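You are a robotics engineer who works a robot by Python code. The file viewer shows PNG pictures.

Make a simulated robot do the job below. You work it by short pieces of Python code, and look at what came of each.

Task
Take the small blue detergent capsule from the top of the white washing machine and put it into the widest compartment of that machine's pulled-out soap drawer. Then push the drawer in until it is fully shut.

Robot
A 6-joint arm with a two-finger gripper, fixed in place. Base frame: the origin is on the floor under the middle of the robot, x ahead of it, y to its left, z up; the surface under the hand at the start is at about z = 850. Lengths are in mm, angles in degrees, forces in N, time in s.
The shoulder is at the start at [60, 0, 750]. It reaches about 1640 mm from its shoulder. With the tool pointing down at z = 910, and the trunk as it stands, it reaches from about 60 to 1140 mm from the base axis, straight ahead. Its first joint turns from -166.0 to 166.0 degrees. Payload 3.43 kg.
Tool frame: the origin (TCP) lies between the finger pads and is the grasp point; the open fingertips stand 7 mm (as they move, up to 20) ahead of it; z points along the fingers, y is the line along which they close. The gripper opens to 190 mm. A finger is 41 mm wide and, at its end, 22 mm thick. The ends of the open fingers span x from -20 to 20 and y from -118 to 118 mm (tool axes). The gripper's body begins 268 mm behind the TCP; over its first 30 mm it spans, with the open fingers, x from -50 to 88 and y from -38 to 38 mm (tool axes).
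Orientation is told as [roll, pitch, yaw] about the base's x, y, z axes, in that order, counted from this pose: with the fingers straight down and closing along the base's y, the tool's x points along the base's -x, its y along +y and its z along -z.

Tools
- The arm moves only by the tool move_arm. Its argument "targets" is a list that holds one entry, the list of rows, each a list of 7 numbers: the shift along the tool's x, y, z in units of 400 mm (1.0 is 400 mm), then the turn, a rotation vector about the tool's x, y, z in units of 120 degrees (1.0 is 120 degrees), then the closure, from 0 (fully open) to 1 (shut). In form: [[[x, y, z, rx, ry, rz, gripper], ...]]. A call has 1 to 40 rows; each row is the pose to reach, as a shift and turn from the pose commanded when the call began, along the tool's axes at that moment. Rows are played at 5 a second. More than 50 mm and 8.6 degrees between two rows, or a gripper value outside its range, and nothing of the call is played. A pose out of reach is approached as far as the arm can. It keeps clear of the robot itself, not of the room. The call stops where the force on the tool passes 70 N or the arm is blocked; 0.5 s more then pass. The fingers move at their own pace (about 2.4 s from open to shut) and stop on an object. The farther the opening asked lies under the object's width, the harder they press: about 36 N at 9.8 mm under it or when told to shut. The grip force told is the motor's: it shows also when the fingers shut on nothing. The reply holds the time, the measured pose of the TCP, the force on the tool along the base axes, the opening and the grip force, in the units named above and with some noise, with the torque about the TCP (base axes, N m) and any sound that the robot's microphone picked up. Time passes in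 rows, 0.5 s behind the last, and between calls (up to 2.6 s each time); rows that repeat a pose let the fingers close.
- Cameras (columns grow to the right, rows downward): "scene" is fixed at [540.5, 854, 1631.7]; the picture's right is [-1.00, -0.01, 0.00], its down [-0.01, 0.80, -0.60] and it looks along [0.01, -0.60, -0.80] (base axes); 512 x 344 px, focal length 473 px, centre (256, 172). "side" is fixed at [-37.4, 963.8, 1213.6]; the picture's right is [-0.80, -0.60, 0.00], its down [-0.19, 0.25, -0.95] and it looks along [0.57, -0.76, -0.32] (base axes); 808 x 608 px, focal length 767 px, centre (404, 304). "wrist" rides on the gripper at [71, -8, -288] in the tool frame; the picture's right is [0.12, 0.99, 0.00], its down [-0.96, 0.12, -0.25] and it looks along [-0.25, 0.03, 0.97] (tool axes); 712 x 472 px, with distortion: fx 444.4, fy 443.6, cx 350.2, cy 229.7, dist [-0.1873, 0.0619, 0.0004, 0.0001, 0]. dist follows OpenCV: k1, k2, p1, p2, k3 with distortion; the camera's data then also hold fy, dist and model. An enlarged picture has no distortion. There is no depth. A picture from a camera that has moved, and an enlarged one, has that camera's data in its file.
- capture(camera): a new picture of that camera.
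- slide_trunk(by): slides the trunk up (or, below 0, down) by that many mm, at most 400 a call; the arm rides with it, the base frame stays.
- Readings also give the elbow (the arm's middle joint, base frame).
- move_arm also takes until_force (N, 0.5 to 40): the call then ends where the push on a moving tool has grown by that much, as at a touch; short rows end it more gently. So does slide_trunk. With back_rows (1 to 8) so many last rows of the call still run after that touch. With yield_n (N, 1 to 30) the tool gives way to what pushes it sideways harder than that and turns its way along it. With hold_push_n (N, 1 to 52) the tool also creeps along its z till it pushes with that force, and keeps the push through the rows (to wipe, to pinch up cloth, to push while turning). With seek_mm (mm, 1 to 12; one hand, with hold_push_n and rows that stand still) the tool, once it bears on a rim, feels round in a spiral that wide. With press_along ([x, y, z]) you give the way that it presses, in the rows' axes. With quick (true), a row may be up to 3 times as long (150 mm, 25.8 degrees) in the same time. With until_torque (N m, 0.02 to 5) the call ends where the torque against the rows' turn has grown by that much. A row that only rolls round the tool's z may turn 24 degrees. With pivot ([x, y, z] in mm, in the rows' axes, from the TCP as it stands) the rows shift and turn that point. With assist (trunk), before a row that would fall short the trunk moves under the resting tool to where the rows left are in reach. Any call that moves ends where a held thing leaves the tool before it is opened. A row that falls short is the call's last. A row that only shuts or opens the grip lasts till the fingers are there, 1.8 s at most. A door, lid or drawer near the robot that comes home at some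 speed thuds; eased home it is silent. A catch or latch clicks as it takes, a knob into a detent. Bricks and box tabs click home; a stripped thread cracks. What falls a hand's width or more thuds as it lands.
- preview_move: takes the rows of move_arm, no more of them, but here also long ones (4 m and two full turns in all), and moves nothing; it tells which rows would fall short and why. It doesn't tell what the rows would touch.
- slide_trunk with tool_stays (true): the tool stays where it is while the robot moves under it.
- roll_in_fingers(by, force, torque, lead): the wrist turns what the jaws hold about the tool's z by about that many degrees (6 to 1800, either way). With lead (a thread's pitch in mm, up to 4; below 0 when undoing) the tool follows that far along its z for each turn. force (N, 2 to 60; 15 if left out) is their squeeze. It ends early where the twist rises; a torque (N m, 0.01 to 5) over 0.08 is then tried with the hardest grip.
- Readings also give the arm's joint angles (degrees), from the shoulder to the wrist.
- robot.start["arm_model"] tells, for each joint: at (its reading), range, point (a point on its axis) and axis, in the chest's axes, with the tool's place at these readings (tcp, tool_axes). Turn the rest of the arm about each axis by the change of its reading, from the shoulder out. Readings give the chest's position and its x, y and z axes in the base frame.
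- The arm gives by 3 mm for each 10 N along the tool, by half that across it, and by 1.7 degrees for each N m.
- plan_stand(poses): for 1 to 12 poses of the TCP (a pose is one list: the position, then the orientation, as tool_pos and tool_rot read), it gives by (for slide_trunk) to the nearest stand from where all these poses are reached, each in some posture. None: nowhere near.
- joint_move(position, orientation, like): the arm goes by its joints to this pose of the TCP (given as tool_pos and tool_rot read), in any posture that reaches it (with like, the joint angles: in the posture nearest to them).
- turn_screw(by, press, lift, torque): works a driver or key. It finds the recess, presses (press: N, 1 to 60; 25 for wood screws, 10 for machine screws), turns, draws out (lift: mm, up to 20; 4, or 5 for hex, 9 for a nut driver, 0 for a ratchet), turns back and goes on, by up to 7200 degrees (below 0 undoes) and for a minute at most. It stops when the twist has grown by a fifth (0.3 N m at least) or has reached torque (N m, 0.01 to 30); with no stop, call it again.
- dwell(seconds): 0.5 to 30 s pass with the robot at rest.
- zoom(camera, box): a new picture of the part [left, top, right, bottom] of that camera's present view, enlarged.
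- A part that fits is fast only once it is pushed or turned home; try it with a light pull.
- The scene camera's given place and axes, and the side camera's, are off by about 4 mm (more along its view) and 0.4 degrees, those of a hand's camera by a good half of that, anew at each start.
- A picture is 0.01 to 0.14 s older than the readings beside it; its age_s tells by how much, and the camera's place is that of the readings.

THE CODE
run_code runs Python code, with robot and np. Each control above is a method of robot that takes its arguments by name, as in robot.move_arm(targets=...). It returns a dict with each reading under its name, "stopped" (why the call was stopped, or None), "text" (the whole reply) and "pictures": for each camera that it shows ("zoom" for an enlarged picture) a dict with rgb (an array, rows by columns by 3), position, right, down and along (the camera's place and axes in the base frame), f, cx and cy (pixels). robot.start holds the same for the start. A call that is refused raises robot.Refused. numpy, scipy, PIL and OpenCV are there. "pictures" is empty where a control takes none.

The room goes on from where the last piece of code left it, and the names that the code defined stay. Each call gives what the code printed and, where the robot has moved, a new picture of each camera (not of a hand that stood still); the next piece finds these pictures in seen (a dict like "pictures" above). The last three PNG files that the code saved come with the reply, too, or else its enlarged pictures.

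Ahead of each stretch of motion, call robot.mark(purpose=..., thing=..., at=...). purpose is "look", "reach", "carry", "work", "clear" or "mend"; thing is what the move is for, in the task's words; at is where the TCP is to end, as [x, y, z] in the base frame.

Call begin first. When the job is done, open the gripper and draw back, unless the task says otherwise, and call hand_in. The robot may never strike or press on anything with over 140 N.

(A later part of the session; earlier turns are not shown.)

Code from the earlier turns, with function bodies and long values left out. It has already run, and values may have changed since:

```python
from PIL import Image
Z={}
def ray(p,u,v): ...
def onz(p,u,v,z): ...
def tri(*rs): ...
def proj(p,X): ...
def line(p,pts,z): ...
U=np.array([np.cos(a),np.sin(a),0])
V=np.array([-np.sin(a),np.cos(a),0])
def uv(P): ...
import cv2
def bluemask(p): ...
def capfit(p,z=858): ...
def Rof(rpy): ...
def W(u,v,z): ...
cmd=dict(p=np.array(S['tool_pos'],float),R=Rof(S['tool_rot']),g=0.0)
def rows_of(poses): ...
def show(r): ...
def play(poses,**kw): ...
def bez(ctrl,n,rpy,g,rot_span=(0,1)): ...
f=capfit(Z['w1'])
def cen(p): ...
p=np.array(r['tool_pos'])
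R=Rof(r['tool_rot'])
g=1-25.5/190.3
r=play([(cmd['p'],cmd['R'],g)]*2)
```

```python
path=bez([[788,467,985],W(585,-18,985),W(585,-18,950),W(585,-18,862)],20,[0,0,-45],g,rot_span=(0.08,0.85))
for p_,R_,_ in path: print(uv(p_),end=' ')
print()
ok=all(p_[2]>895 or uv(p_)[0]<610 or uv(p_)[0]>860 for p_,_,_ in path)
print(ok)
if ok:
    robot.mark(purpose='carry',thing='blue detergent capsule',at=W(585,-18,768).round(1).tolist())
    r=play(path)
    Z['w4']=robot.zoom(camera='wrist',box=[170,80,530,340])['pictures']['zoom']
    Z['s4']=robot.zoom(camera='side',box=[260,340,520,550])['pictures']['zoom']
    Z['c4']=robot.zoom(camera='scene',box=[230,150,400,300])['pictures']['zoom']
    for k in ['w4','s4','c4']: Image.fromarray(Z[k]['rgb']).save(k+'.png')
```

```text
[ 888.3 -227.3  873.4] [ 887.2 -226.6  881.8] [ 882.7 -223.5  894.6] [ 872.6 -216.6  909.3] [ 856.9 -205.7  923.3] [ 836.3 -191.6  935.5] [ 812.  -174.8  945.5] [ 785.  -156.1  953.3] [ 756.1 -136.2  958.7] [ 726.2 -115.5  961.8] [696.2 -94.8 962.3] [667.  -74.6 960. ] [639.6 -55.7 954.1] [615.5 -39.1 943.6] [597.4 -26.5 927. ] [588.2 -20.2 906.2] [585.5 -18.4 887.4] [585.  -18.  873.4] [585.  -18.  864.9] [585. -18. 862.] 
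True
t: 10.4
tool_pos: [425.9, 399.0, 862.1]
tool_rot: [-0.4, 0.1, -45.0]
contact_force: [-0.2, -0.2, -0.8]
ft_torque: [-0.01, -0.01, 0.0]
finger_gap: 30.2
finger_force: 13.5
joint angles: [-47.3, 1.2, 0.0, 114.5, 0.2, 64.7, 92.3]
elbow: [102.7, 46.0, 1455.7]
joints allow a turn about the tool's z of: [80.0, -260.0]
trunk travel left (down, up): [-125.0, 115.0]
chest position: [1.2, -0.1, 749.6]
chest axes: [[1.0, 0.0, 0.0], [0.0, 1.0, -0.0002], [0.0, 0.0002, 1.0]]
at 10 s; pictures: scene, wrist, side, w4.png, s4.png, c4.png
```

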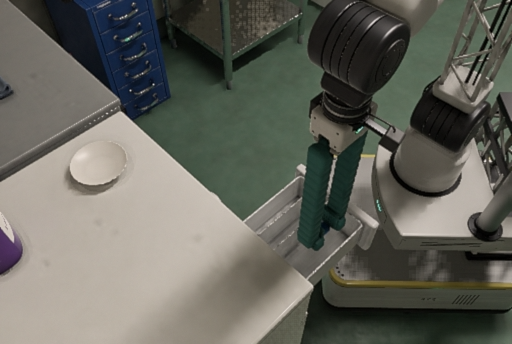

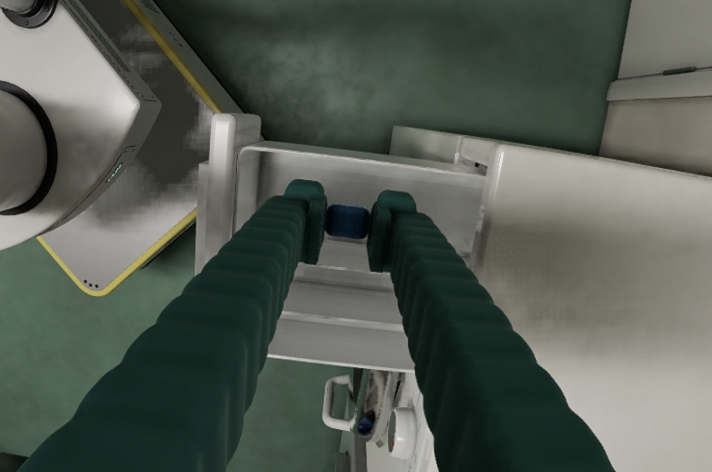

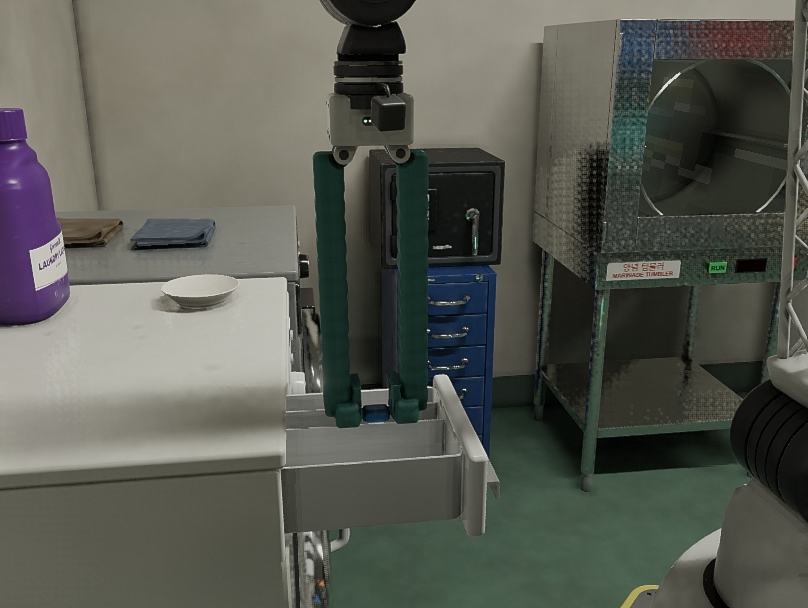

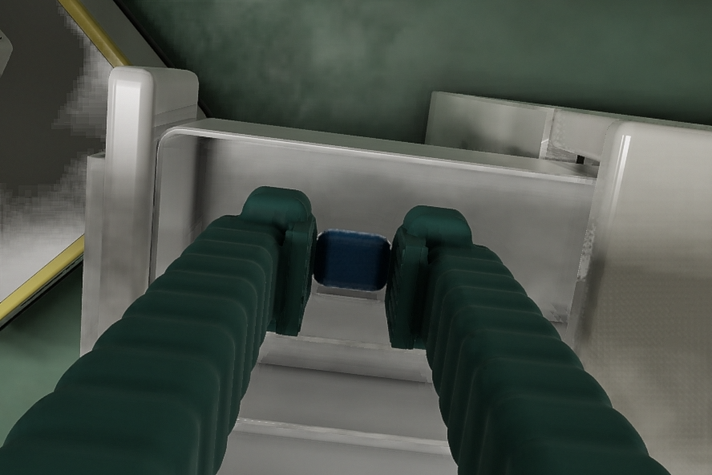

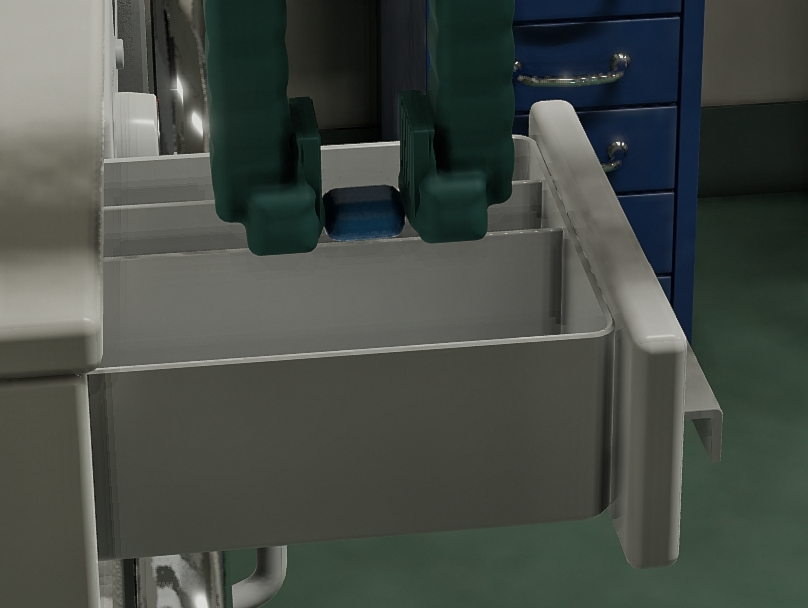

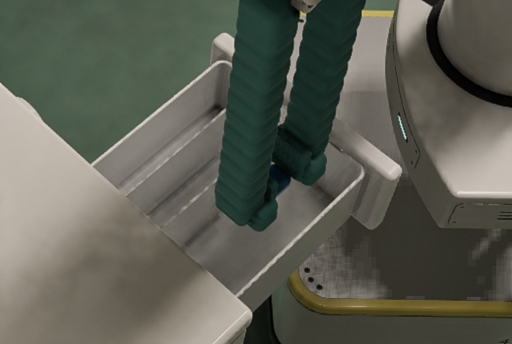

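```python
w,s,c=Z['w4'],Z['s4'],Z['c4']
print('tcp',uv(r['tool_pos']))
for n,px in dict(nw1=(200,131),nw2=(590,178),d1=(300,340),d1b=(390,348),d2=(245,421),d2b=(440,443),fw=(158,200)).items(): print(n,uv(onz(w,*px,817.5)))
for n,a,b in [('handle top near corner',(87,157),(722,411)),('corner',(166,134),(607,330)),('panel top',(122,76),(665,342))]:
    X,e=tri(ray(w,*a),ray(s,*b));print(n,uv(X),e)
X,e=tri(ray(w,87,157),ray(Z['si_h'],452,390));print(uv(X),e)
for n,px in dict(floor1=(325,296),floor2=(380,302)).items():
    o,d=ray(w,*px);t=(-59-o@V)/(d@V);print(n,uv(o+t*d))
for n,px in dict(a=(433,92),b=(556,108),c=(427,143)).items():
    o,d=ray(w,*px);print(n,[uv(o+(v-o@V)/(d@V)*d).tolist() for v in (45,40,30)])
print('top edge',uv(onz(w,597,190,845)),uv(onz(w,577,350,845)))
Z['w5']=robot.zoom(camera='wrist',box=[370,100,530,210])['pictures']['zoom']
Z['s5']=robot.zoom(camera='side',box=[220,440,400,608])['pictures']['zoom']
Z['c5']=robot.zoom(camera='scene',box=[240,250,380,344])['pictures']['zoom']
for k in ['w5','s5','c5']: Image.fromarray(Z[k]['rgb']).save(k+'.png')
```

```text
tcp [583.3 -19.  862.1]
nw1 [513.3  22.9 817.5]
nw2 [681.5  23.  817.5]
d1 [565.  -65.1 817.5]
d1b [606.1 -64.  817.5]
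d2 [ 543.6 -107.9  817.5]
d2b [ 635.5 -107.8  817.5]
fw [497.2  -8.8 817.5]
handle top near corner [ 4.494e+02 -6.000e-01  7.676e+02] [0.7, 0.7]
corner [499.2  19.8 817.1] [0.4, 0.4]
panel top [482.5  41.6 823.6] [1.4, 1.4]
[ 4.494e+02 -6.000e-01  7.677e+02] [0.6, 0.6]
floor1 [573.1 -59.  761.4]
floor2 [602.2 -59.  760.5]
a [[1502.2, 45.0, -9119.3], [2292.1, 40.0, -17910.1], [3871.8, 30.0, -35491.6]]
b [[1503.2, 45.0, -2586.1], [2294.0, 40.0, -5784.3], [3875.4, 30.0, -12180.7]]
c [[587.7, 45.0, 1059.4], [594.8, 40.0, 981.8], [609.0, 30.0, 826.7]]
top edge [676.7  21.  845. ] [681.4 -45.9 845. ]
at 10 s; pictures: w5.png, s5.png, c5.png
```

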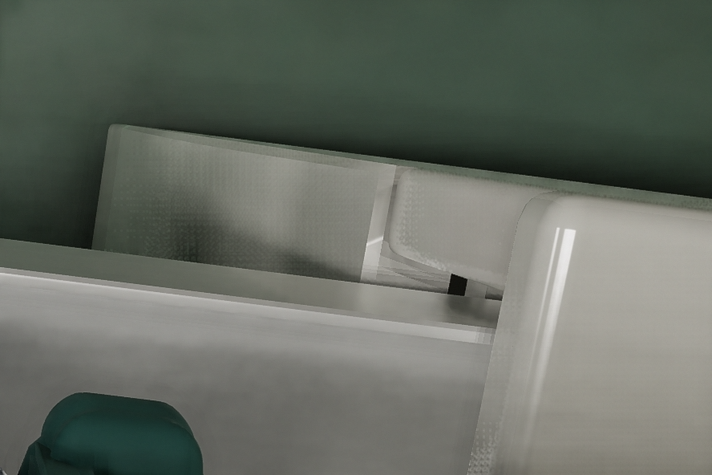

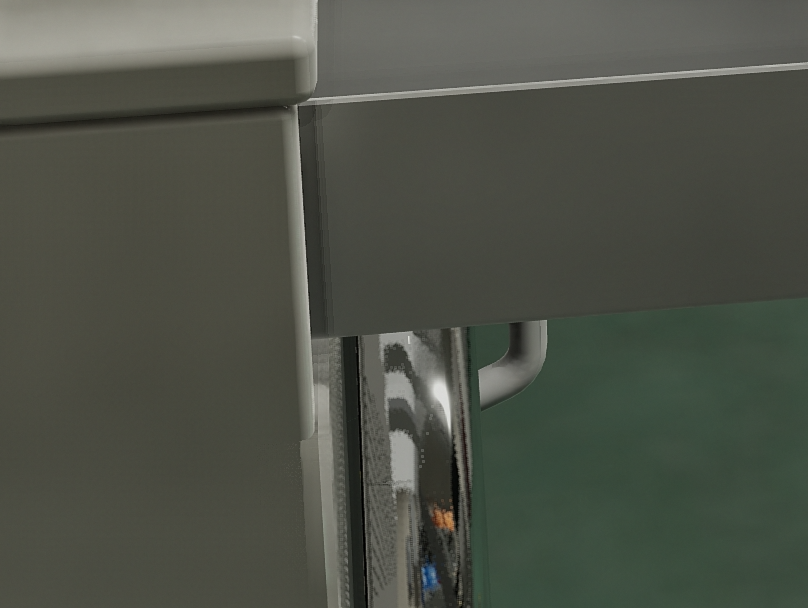

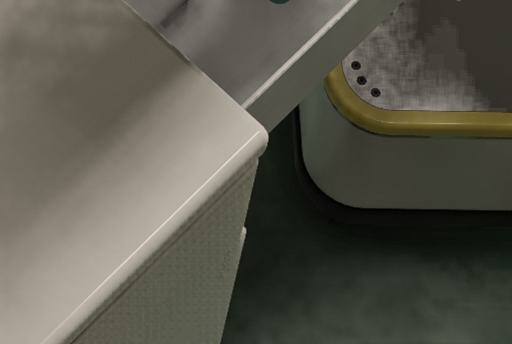

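```python
r=play(bez([W(585,-19,783)],6,[0,0,-45],g))
if not r['stopped']:
    r=play([(W(585,-19,z),cmd['R'],g) for z in (779,775,772,769,767,765,763)],until_force=2.5)
Z['w6']=robot.zoom(camera='wrist',box=[240,130,460,310])['pictures']['zoom']
Z['c6']=robot.zoom(camera='scene',box=[230,150,400,300])['pictures']['zoom']
for k in ['w6','c6']: Image.fromarray(Z[k]['rgb']).save(k+'.png')
```

```text
t: 12.1
tool_pos: [426.3, 399.3, 783.6]
tool_rot: [0.2, 0.3, -45.0]
contact_force: [-0.6, -0.6, 0.5]
ft_torque: [0.02, 0.0, 0.0]
finger_gap: 30.2
finger_force: 13.6
joint angles: [-47.4, 3.7, 0.0, 121.3, 0.2, 54.9, 92.2]
elbow: [121.2, 69.4, 1455.5]
joints allow a turn about the tool's z of: [80.0, -260.0]
trunk travel left (down, up): [-125.0, 115.0]
chest position: [1.2, -0.1, 749.6]
chest axes: [[1.0, 0.0, 0.0], [0.0, 1.0, -0.0002], [0.0, 0.0002, 1.0]]
t: 14.1
tool_pos: [426.6, 398.8, 762.5]
tool_rot: [0.2, 0.3, -45.0]
contact_force: [-0.7, 0.1, -0.5]
ft_torque: [0.02, 0.02, -0.04]
finger_gap: 30.2
finger_force: 13.2
joint angles: [-47.3, 4.6, 0.0, 122.8, 0.3, 52.4, 92.1]
elbow: [133.3, 76.9, 1454.2]
joints allow a turn about the tool's z of: [80.0, -260.0]
trunk travel left (down, up): [-125.0, 115.0]
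chest position: [1.2, -0.1, 749.6]
chest axes: [[1.0, 0.0, 0.0], [0.0, 1.0, -0.0002], [0.0, 0.0002, 1.0]]
at 14 s; pictures: scene, wrist, side, w6.png, c6.png
```

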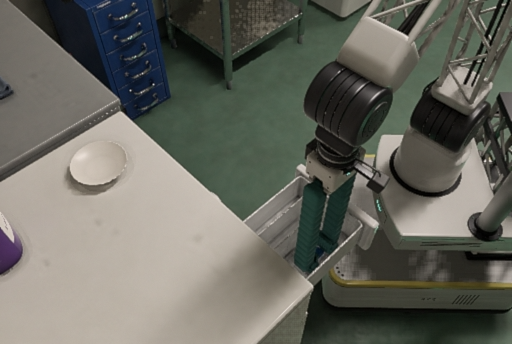

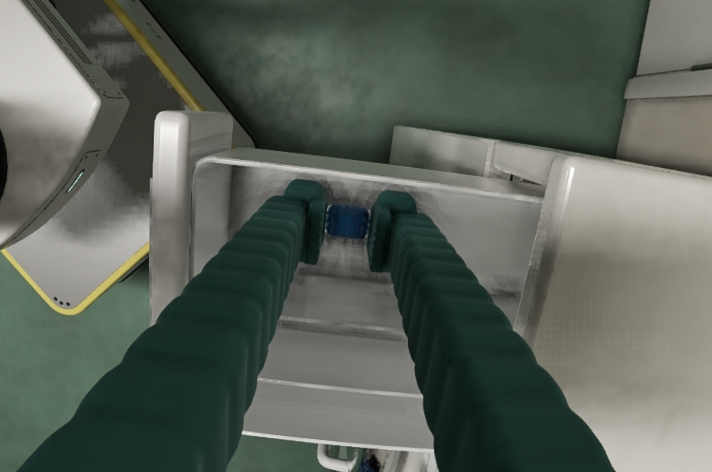

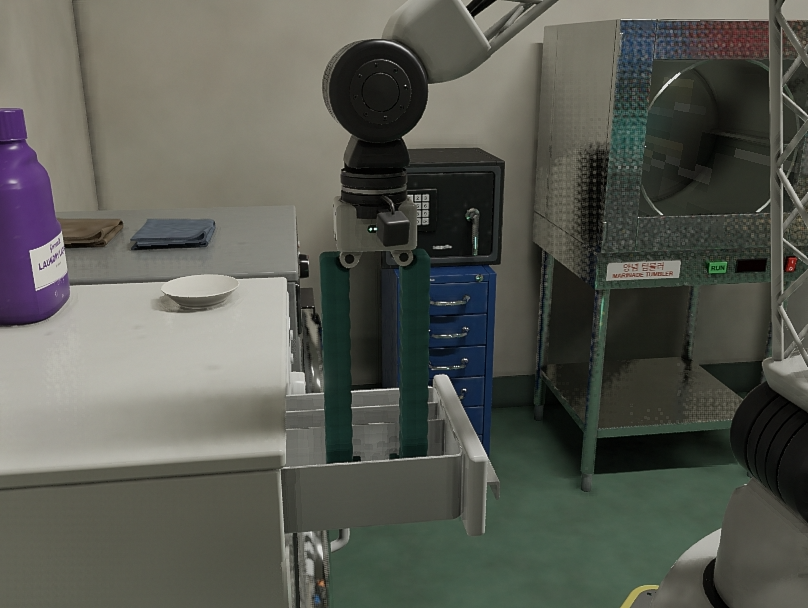

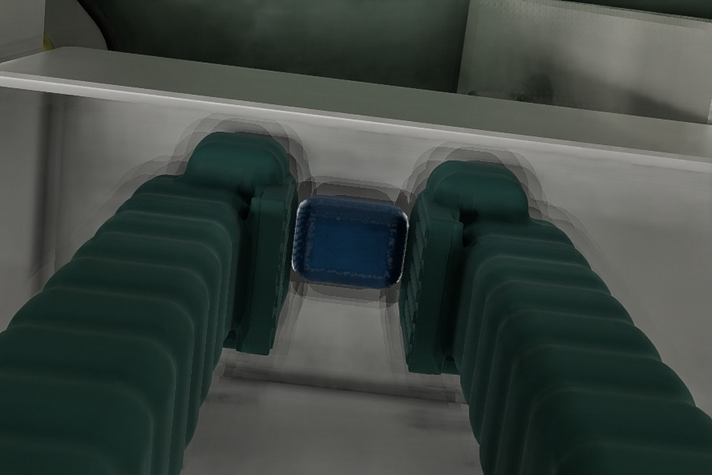

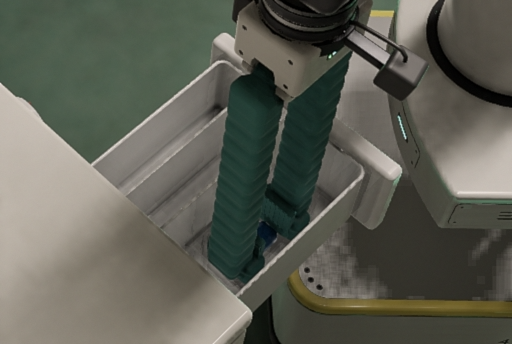

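```python
w=Z['w6'];full=seen['wrist']
def rayd(p,u,v):
    K=np.array([[p['f'],0,p['cx']],[0,p['fy'],p['cy']],[0,0,1]])
    x,y=cv2.undistortPoints(np.array([[[u,v]]],float),K,np.array(p['dist']))[0,0]
    d=p['along']+p['right']*x+p['down']*y
    return np.array(p['position'],float),d/np.linalg.norm(d)
def hit(ry,n,val):
    o,d=ry;return uv(o+(val-o@n)/(d@n)*d)
Zv=np.array([0,0,1.])
for px in [(340,326),(340,386),(340,445),(340,178)]: print(px,hit(rayd(full,*px),Zv,817.5))
for v in (-60,-62,-64): print(v,hit(ray(w,340,388),V,v))
for px in [(100,558),(580,519)]: print('outer bottom',hit(ray(Z['s4'],*px),V,24))
print('outer bottom wrist',hit(ray(w,400,88),V,24))
```

```text
(340, 326) [583.6 -65.3 817.5]
(340, 386) [ 588.1 -105.9  817.5]
(340, 445) [ 593.1 -151.5  817.5]
(340, 178) [574.   19.6 817.5]
-60 [584.6 -60.  751.2]
-62 [584.8 -62.  745.8]
-64 [585.  -64.  740.4]
outer bottom [682.   24.  742.7]
outer bottom [508.8  24.  742.4]
outer bottom wrist [590.4  24.  755. ]
at 14 s; pictures: none, as the robot has not moved
```

```python
go=1-48/190.3
robot.mark(purpose='clear',thing='blue detergent capsule',at=W(585,-19,763).round(1).tolist())
r=play([(cmd['p'],cmd['R'],go)]*2)
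Z['w7']=robot.zoom(camera='wrist',box=[240,130,460,310])['pictures']['zoom']
Image.fromarray(Z['w7']['rgb']).save('w7.png')
path=bez([W(585,-19,890),W(585,-19,945),W(392,-60,945),W(392,-60,890),W(395,-60,768)],19,[0,0,-45],lambda s: go if s<0.2 else 1.0)
for p_,R_,g_ in path: print(uv(p_),round(g_,2))
print(robot.preview_move(targets=[rows_of(path)])['text'])
```

```text
t: 15.2
tool_pos: [426.7, 398.9, 762.3]
tool_rot: [-0.1, -0.2, -45.0]
contact_force: [-0.8, 0.7, -1.0]
mean force: [0.13, -0.34, -0.05]
ft_torque: [0.01, 0.03, -0.01]
finger_gap: 48.0
finger_force: 0.0
joint angles: [-47.5, 4.8, 0.0, 122.6, -0.1, 52.8, 92.6]
elbow: [133.2, 77.6, 1452.7]
joints allow a turn about the tool's z of: [80.0, -260.0]
trunk travel left (down, up): [-125.0, 115.0]
chest position: [1.2, -0.1, 749.6]
chest axes: [[1.0, 0.0, 0.0], [0.0, 1.0, -0.0002], [0.0, 0.0002, 1.0]]
[585.  -19.  765.8] 0.75
[585.  -19.  774.2] 0.75
[584.9 -19.  788. ] 0.75
[584.3 -19.2 806.7] 0.75
[582.1 -19.6 829.8] 0.75
[576.2 -20.9 856.1] 1.0
[562.5 -23.8 882.6] 1.0
[538.7 -28.8 903.6] 1.0
[507.7 -35.4 914.8] 1.0
[474.3 -42.5 915.7] 1.0
[442.8 -49.3 906.4] 1.0
[417.7 -54.7 886.9] 1.0
[403.  -57.9 861. ] 1.0
[396.7 -59.3 834.8] 1.0
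[394.8 -59.8 811.7] 1.0
[394.6 -60.  793. ] 1.0
[394.7 -60.  779.2] 1.0
[394.9 -60.  770.8] 1.0
[395. -60. 768.] 1.0
every row is in reach
at 15 s; pictures: scene, wrist, side, w7.png
```

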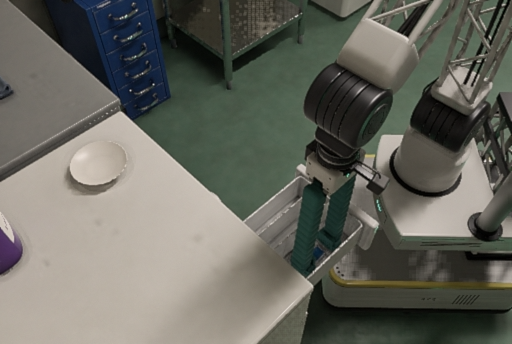

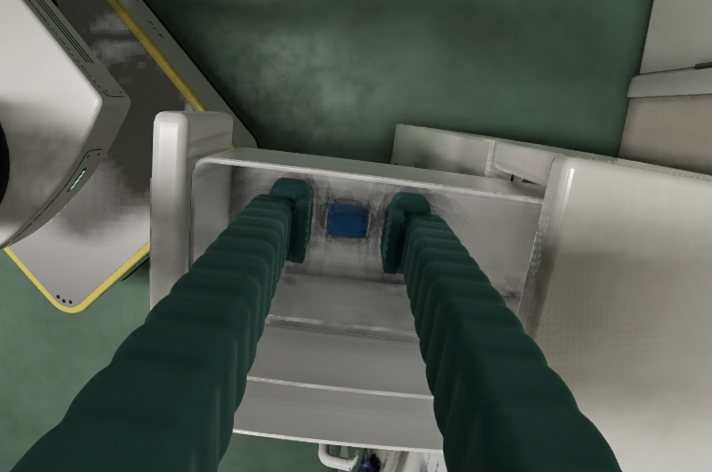

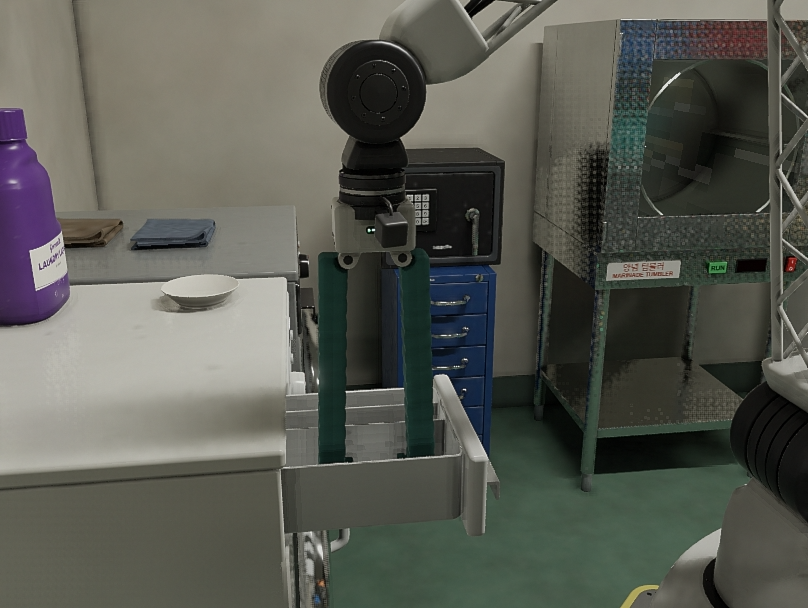

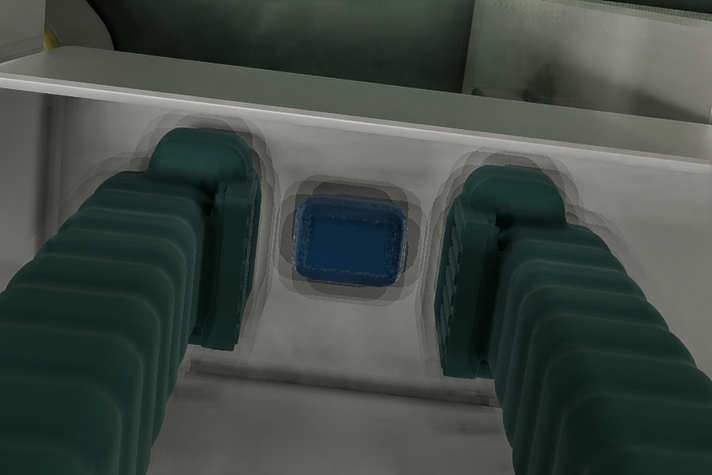

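```python
robot.mark(purpose='reach',thing='soap drawer',at=W(395,-60,768).round(1).tolist())
r=play(path)
print(uv(r['tool_pos']))
Z['w8']=robot.zoom(camera='wrist',box=[270,110,700,400])['pictures']['zoom']
Z['s8']=robot.zoom(camera='side',box=[400,350,620,550])['pictures']['zoom']
Z['c8']=robot.zoom(camera='scene',box=[230,150,400,300])['pictures']['zoom']
for k in ['w8','s8','c8']: Image.fromarray(Z[k]['rgb']).save(k+'.png')
```

```text
t: 19.3
tool_pos: [320.9, 235.8, 768.0]
tool_rot: [-0.1, -0.1, -45.0]
contact_force: [-0.6, -0.3, -0.2]
ft_torque: [-0.01, 0.05, 0.01]
finger_gap: 0.4
finger_force: 30.8
joint angles: [-42.2, -10.7, 0.0, 137.8, -0.1, 53.1, 87.3]
elbow: [-2.3, -55.9, 1453.3]
joints allow a turn about the tool's z of: [80.0, -260.0]
trunk travel left (down, up): [-125.0, 115.0]
chest position: [1.2, -0.2, 749.6]
chest axes: [[1.0, 0.0, -0.0001], [0.0, 1.0, -0.0001], [0.0001, 0.0001, 1.0]]
[393.6 -60.2 768. ]
at 19 s; pictures: scene, wrist, side, w8.png, s8.png, c8.png
```

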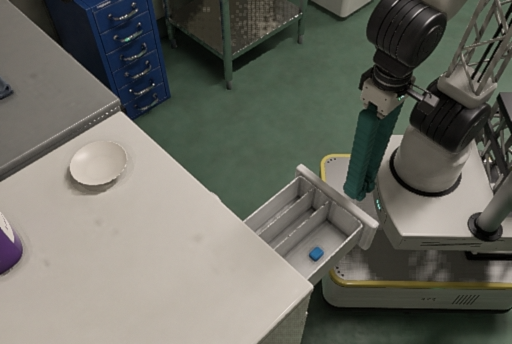

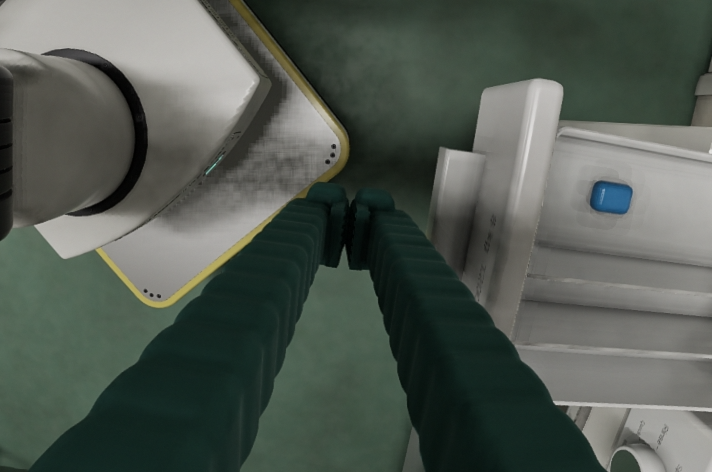

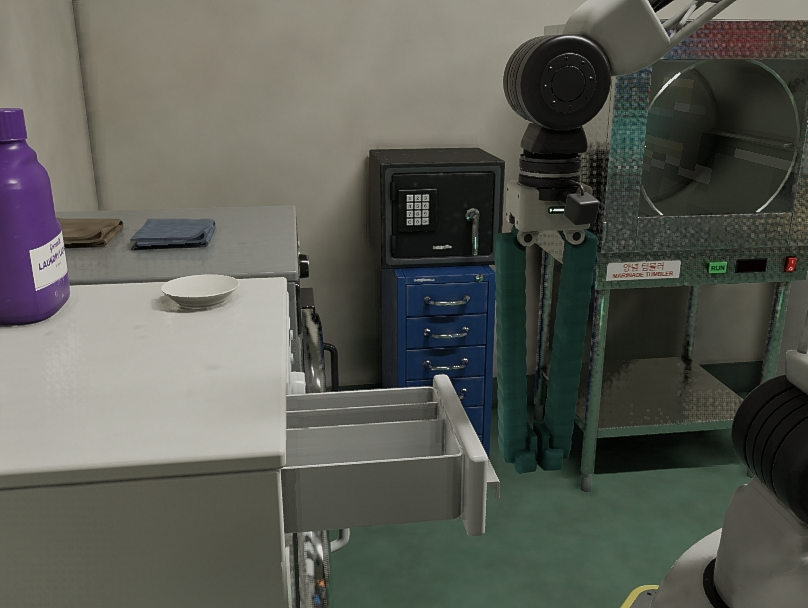

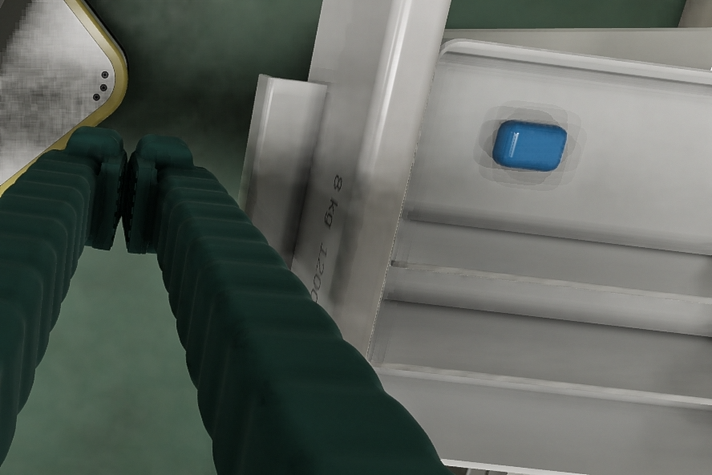

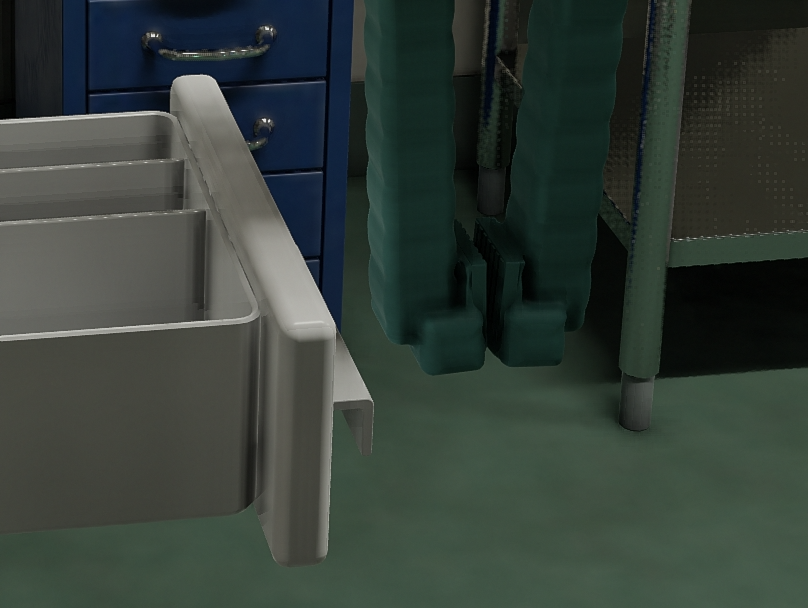

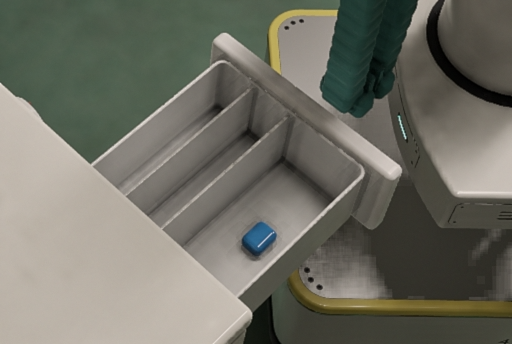

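```python
print('handle',[uv(tri(ray(Z['w8'],259,75),ray(Z['s8'],372,402))[0])])
print('fascia',hit(ray(Z['s4'],92,420),V,44))
robot.mark(purpose='work',thing='soap drawer',at=W(600,-60,764).round(1).tolist())
r=play(bez([W(405,-60,762),W(410,-60,764),W(420,-60,764),W(575,-60,764)],18,[0,0,-45],1.0))
print(uv(r['tool_pos']),'push',np.array(r['contact_force'])@U)
Z['w9']=robot.zoom(camera='wrist',box=[300,60,620,300])['pictures']['zoom']
Z['s9']=robot.zoom(camera='side',box=[220,360,440,560])['pictures']['zoom']
for k in ['w9','s9']: Image.fromarray(Z[k]['rgb']).save(k+'.png')
```

```text
handle [array([ 4.488e+02, -6.000e-01,  7.664e+02])]
fascia [681.3  44.  810.7]
t: 23.1
tool_pos: [447.8, 363.0, 763.6]
tool_rot: [-0.1, -0.1, -45.0]
contact_force: [-0.4, -1.8, 0.1]
ft_torque: [0.0, 0.01, 0.0]
finger_gap: 0.4
finger_force: 31.1
joint angles: [-43.2, 4.0, 0.0, 123.4, -0.1, 52.8, 88.2]
elbow: [132.6, 66.4, 1449.9]
joints allow a turn about the tool's z of: [80.0, -260.0]
trunk travel left (down, up): [-125.0, 115.0]
chest position: [1.2, -0.2, 749.6]
chest axes: [[1.0, -0.0001, 0.0], [0.0001, 1.0, -0.0001], [0.0, 0.0001, 1.0]]
[573.3 -60.  763.6] push -1.5556349186104046
at 23 s; pictures: scene, wrist, side, w9.png, s9.png
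```

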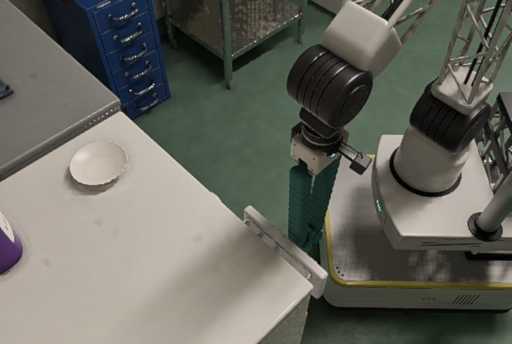

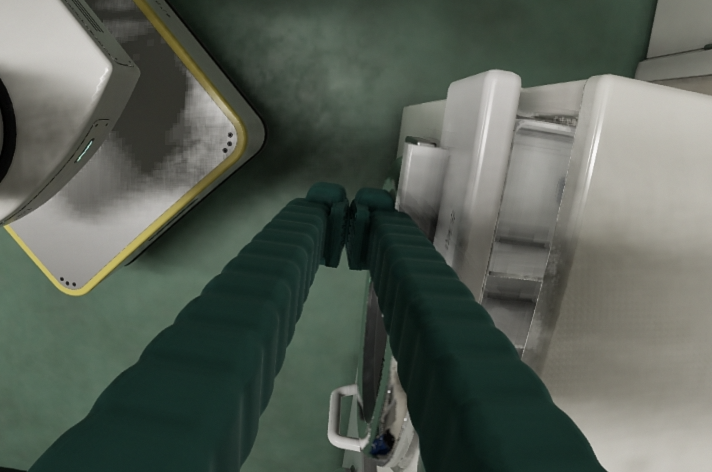

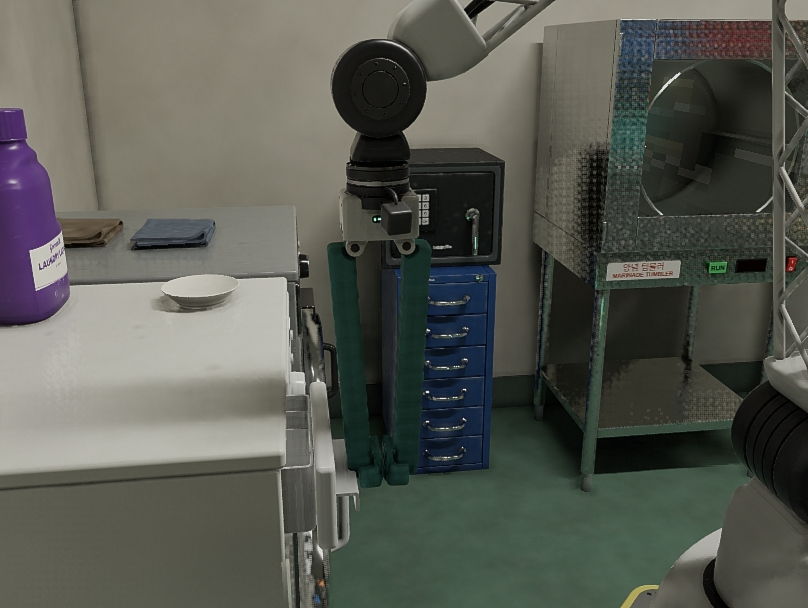

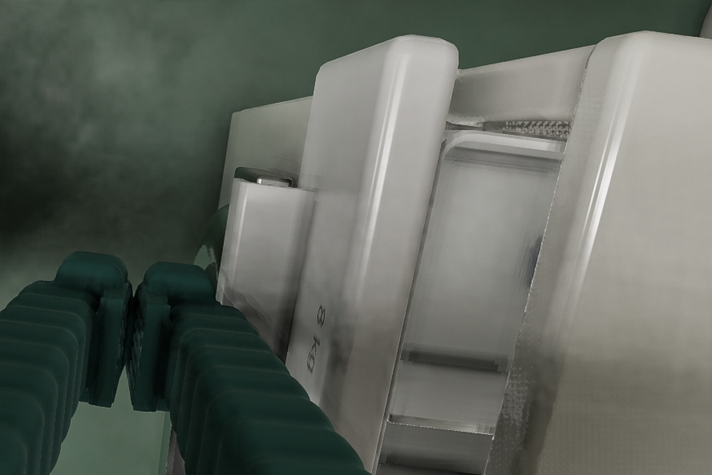

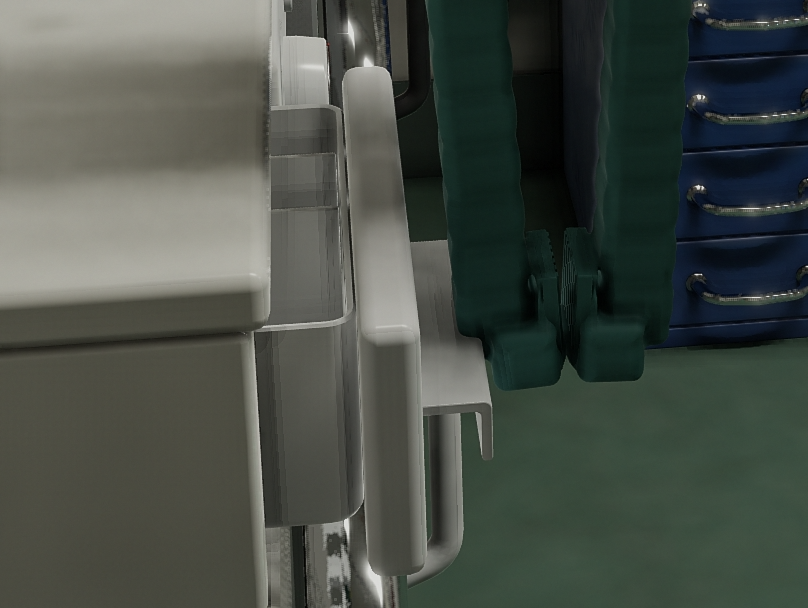

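```python
print('panel back',hit(ray(Z['s9'],360,400),V,42),'fascia',hit(ray(Z['s9'],258,400),V,44))
robot.mark(purpose='work',thing='soap drawer',at=W(608,-60,764).round(1).tolist())
r=play([(W(u,-60,764),cmd['R'],1.0) for u in (579,584,589,594,598,601,604,606,608,610,612,614,616,618)],until_force=15)
print(uv(r['tool_pos']),'push',np.array(r['contact_force'])@U)
Z['w10']=robot.zoom(camera='wrist',box=[300,60,620,300])['pictures']['zoom']
Z['s10']=robot.zoom(camera='side',box=[220,360,440,560])['pictures']['zoom']
for k in ['w10','s10']: Image.fromarray(Z[k]['rgb']).save(k+'.png')
```

```text
panel back [649.4  42.  799.4] fascia [681.9  44.  803.5]
t: 26.2
tool_pos: [479.4, 394.2, 763.8]
tool_rot: [0.0, -0.1, -45.0]
contact_force: [0.2, -0.8, 1.0]
ft_torque: [-0.05, 0.03, 0.01]
finger_gap: 0.4
finger_force: 30.8
joint angles: [-43.3, 7.2, 0.0, 119.4, 0.0, 53.6, 88.3]
elbow: [163.1, 93.8, 1447.8]
joints allow a turn about the tool's z of: [80.0, -260.0]
trunk travel left (down, up): [-125.0, 115.0]
chest position: [1.3, -0.1, 749.6]
chest axes: [[1.0, 0.0, -0.0001], [0.0, 1.0, -0.0002], [0.0001, 0.0002, 1.0]]
[617.7 -60.2 763.8] push -0.42426406871192845
at 26 s; pictures: scene, wrist, side, w10.png, s10.png
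```

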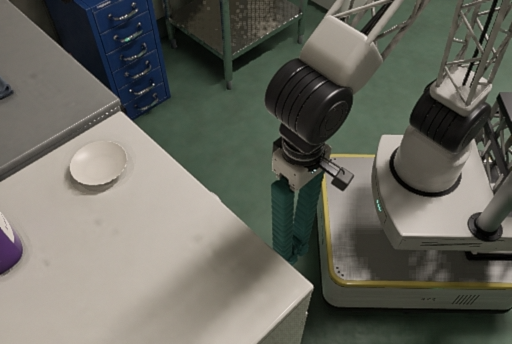

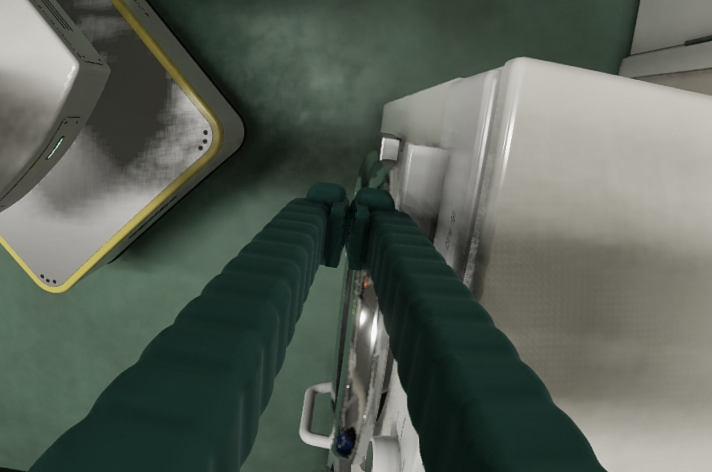

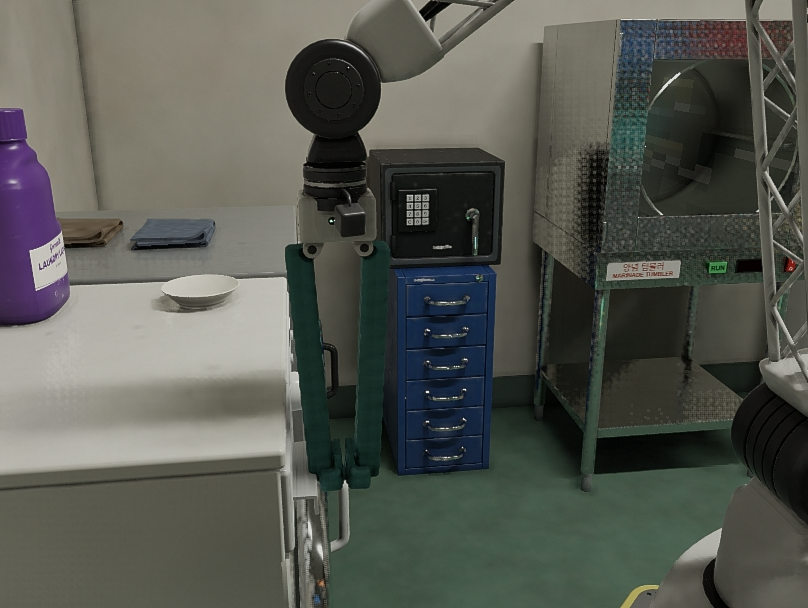

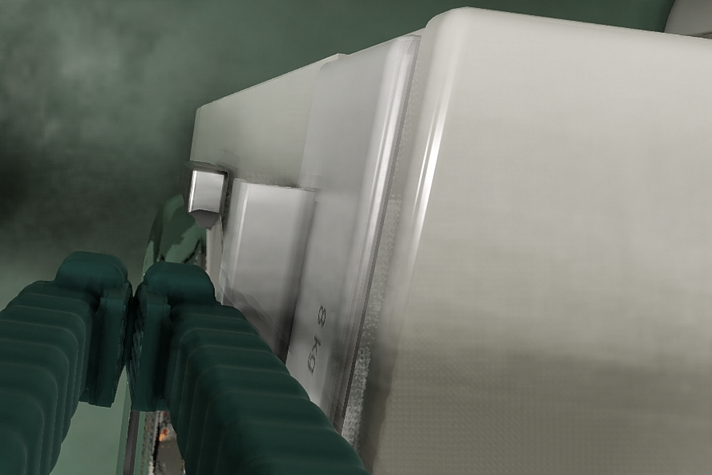

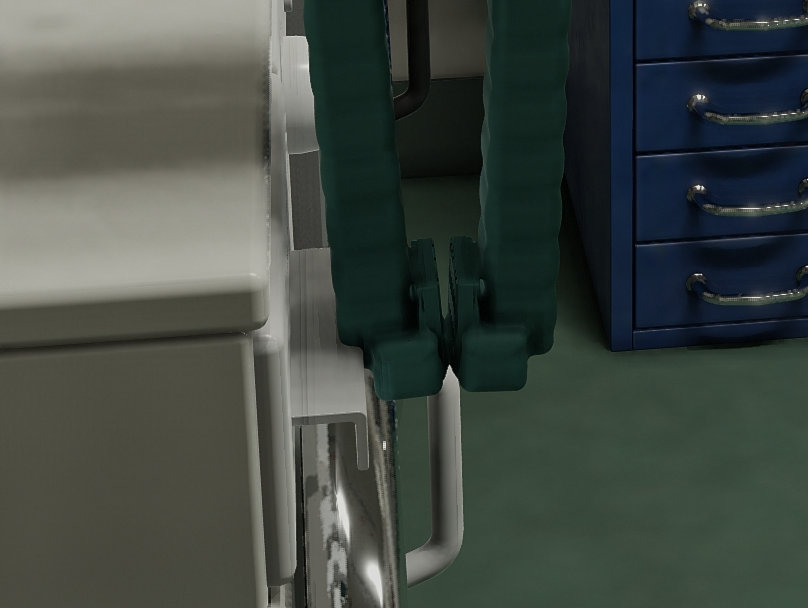

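```python
print('panel front',hit(ray(Z['s10'],292,480),V,42),'fascia',hit(ray(Z['s10'],261,480),V,44))
robot.mark(purpose='work',thing='soap drawer',at=W(626,-60,764).round(1).tolist())
r=play([(W(u,-60,764),cmd['R'],1.0) for u in np.arange(620,633,1.5)],until_force=14)
print(uv(r['tool_pos']),'push',np.array(r['contact_force'])@U)
Z['w11']=robot.zoom(camera='wrist',box=[300,60,620,300])['pictures']['zoom']
Z['s11']=robot.zoom(camera='side',box=[220,360,440,560])['pictures']['zoom']
for k in ['w11','s11']: Image.fromarray(Z[k]['rgb']).save(k+'.png')
```

```text
panel front [672.5  42.  771.4] fascia [682.4  44.  773.7]
t: 27.9
tool_pos: [479.7, 394.9, 763.9]
tool_rot: [0.0, -0.1, -45.0]
contact_force: [-2.3, -2.7, 0.9]
ft_torque: [0.05, -0.06, 0.0]
finger_gap: 0.4
finger_force: 30.8
joint angles: [-43.3, 7.3, 0.0, 119.3, 0.0, 53.6, 88.3]
elbow: [160.9, 94.6, 1445.1]
joints allow a turn about the tool's z of: [80.0, -260.0]
trunk travel left (down, up): [-125.0, 115.0]
chest position: [1.3, -0.2, 749.6]
chest axes: [[1.0, 0.0002, 0.0], [-0.0002, 1.0, -0.0001], [0.0, 0.0001, 1.0]]
heard: click
stopped in row 6: the force on the tool changed by as much as was asked; the commanded pose now lies on the row's line, as far along as the tool got
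[618.4 -60.  763.9] push -3.5355339059327378
at 28 s; pictures: scene, wrist, side, w11.png, s11.png
```

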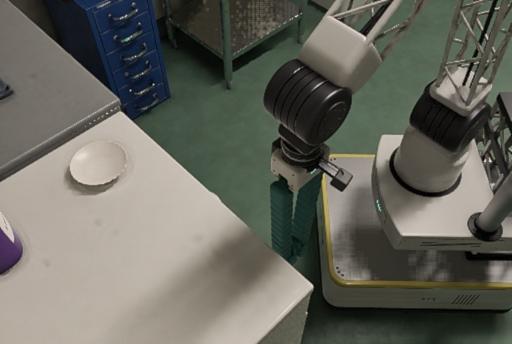

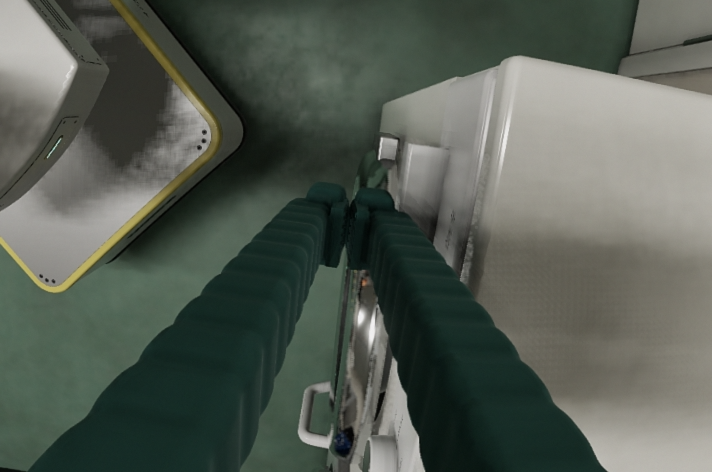

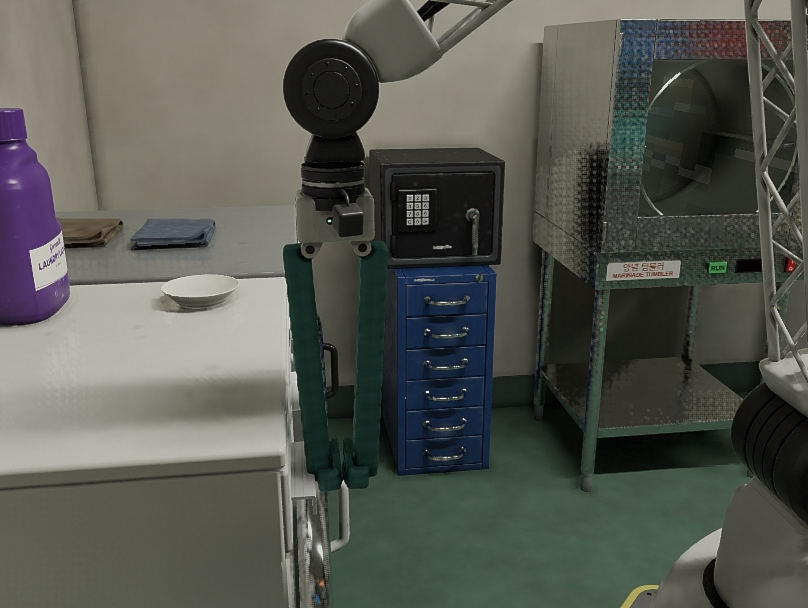

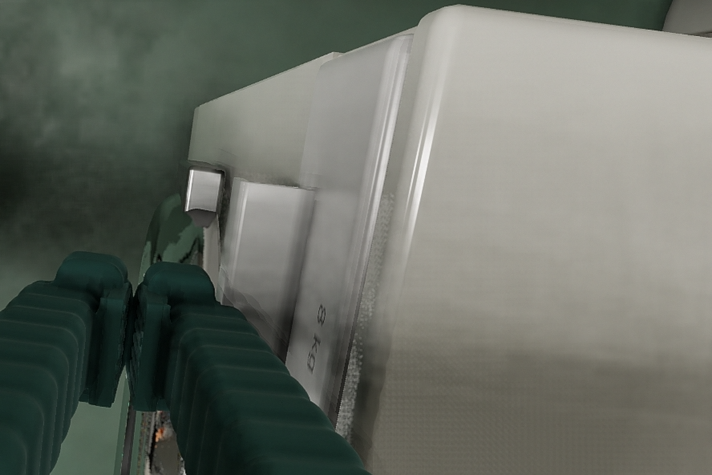

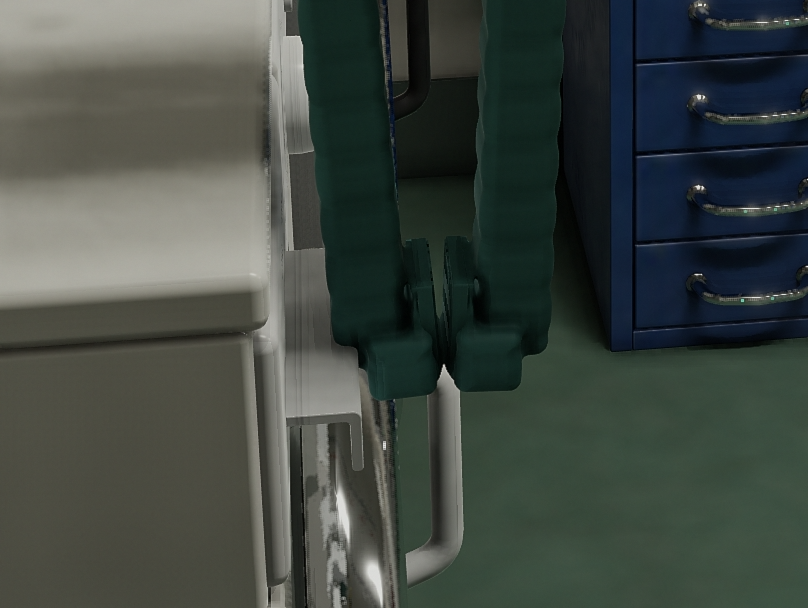

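```python
print('panel front',hit(ray(Z['s11'],287,480),V,42),'handle',hit(ray(Z['s11'],361,416),V,-0.6),'before',hit(ray(Z['s10'],367,416),V,-0.6),'start',hit(ray(Z['s8'],372,402),V,-0.6))
Z['s12']=robot.zoom(camera='side',box=[230,445,360,590])['pictures']['zoom']
Z['w12']=robot.zoom(camera='wrist',box=[420,45,540,145])['pictures']['zoom']
Z['c12']=robot.zoom(camera='scene',box=[265,265,350,335])['pictures']['zoom']
for k in ['s12','w12','c12']: Image.fromarray(Z[k]['rgb']).save(k+'.png')
```

```text
panel front [674.1  42.  771.6] handle [ 6.489e+02 -6.000e-01  7.666e+02] before [ 6.468e+02 -6.000e-01  7.664e+02] start [ 4.505e+02 -6.000e-01  7.672e+02]
at 28 s; pictures: s12.png, w12.png, c12.png
```

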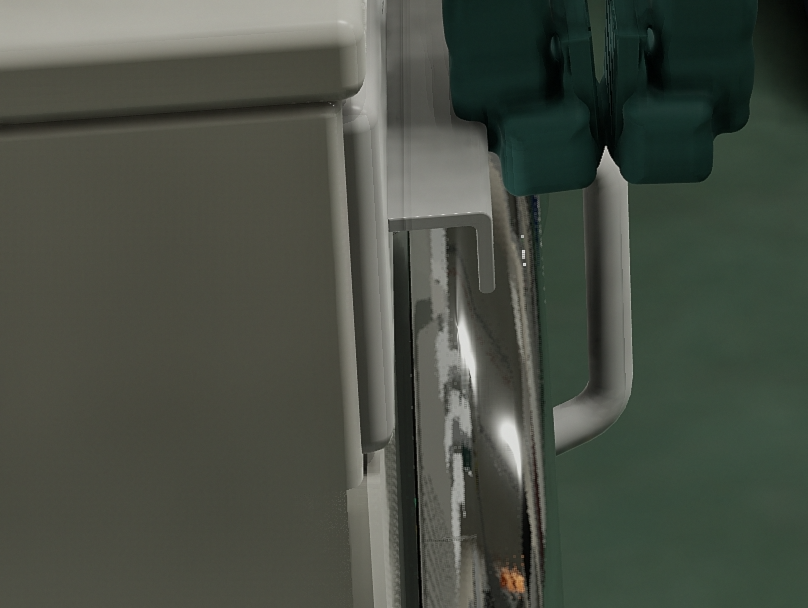

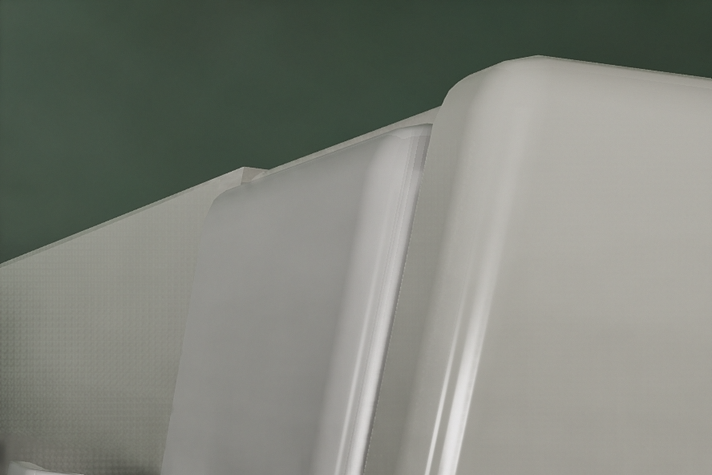

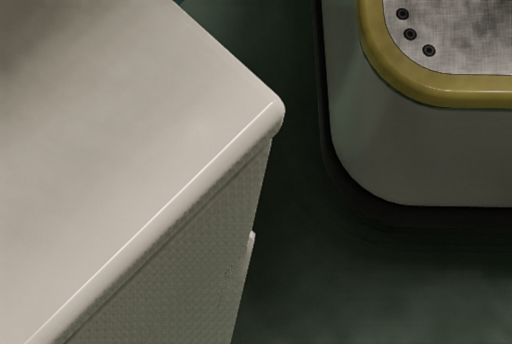

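```python
robot.mark(purpose='clear',thing='soap drawer',at=W(520,-60,930).round(1).tolist())
r=play(bez([W(550,-60,764),W(525,-60,820),W(520,-60,930)],15,[0,0,-45],lambda s: 1.0 if s<0.15 else 0.0))
Z['s13']=robot.zoom(camera='side',box=[220,360,440,560])['pictures']['zoom']
Z['w13']=robot.zoom(camera='wrist',box=[380,80,660,400])['pictures']['zoom']
for k in ['s13','w13']: Image.fromarray(Z[k]['rgb']).save(k+'.png')
```

```text
t: 31.2
tool_pos: [411.7, 326.4, 930.6]
tool_rot: [0.2, 0.2, -44.9]
contact_force: [0.0, 0.1, -0.3]
ft_torque: [0.04, 0.0, 0.02]
finger_gap: 189.8
finger_force: 0.0
joint angles: [-42.7, -5.9, 0.0, 113.9, 0.2, 71.7, 87.7]
elbow: [39.4, -17.3, 1458.6]
joints allow a turn about the tool's z of: [80.0, -260.0]
trunk travel left (down, up): [-125.0, 115.0]
chest position: [1.2, -0.2, 749.6]
chest axes: [[1.0, 0.0, 0.0], [0.0, 1.0, -0.0001], [0.0, 0.0001, 1.0]]
at 31 s; pictures: scene, wrist, side, s13.png, w13.png
```

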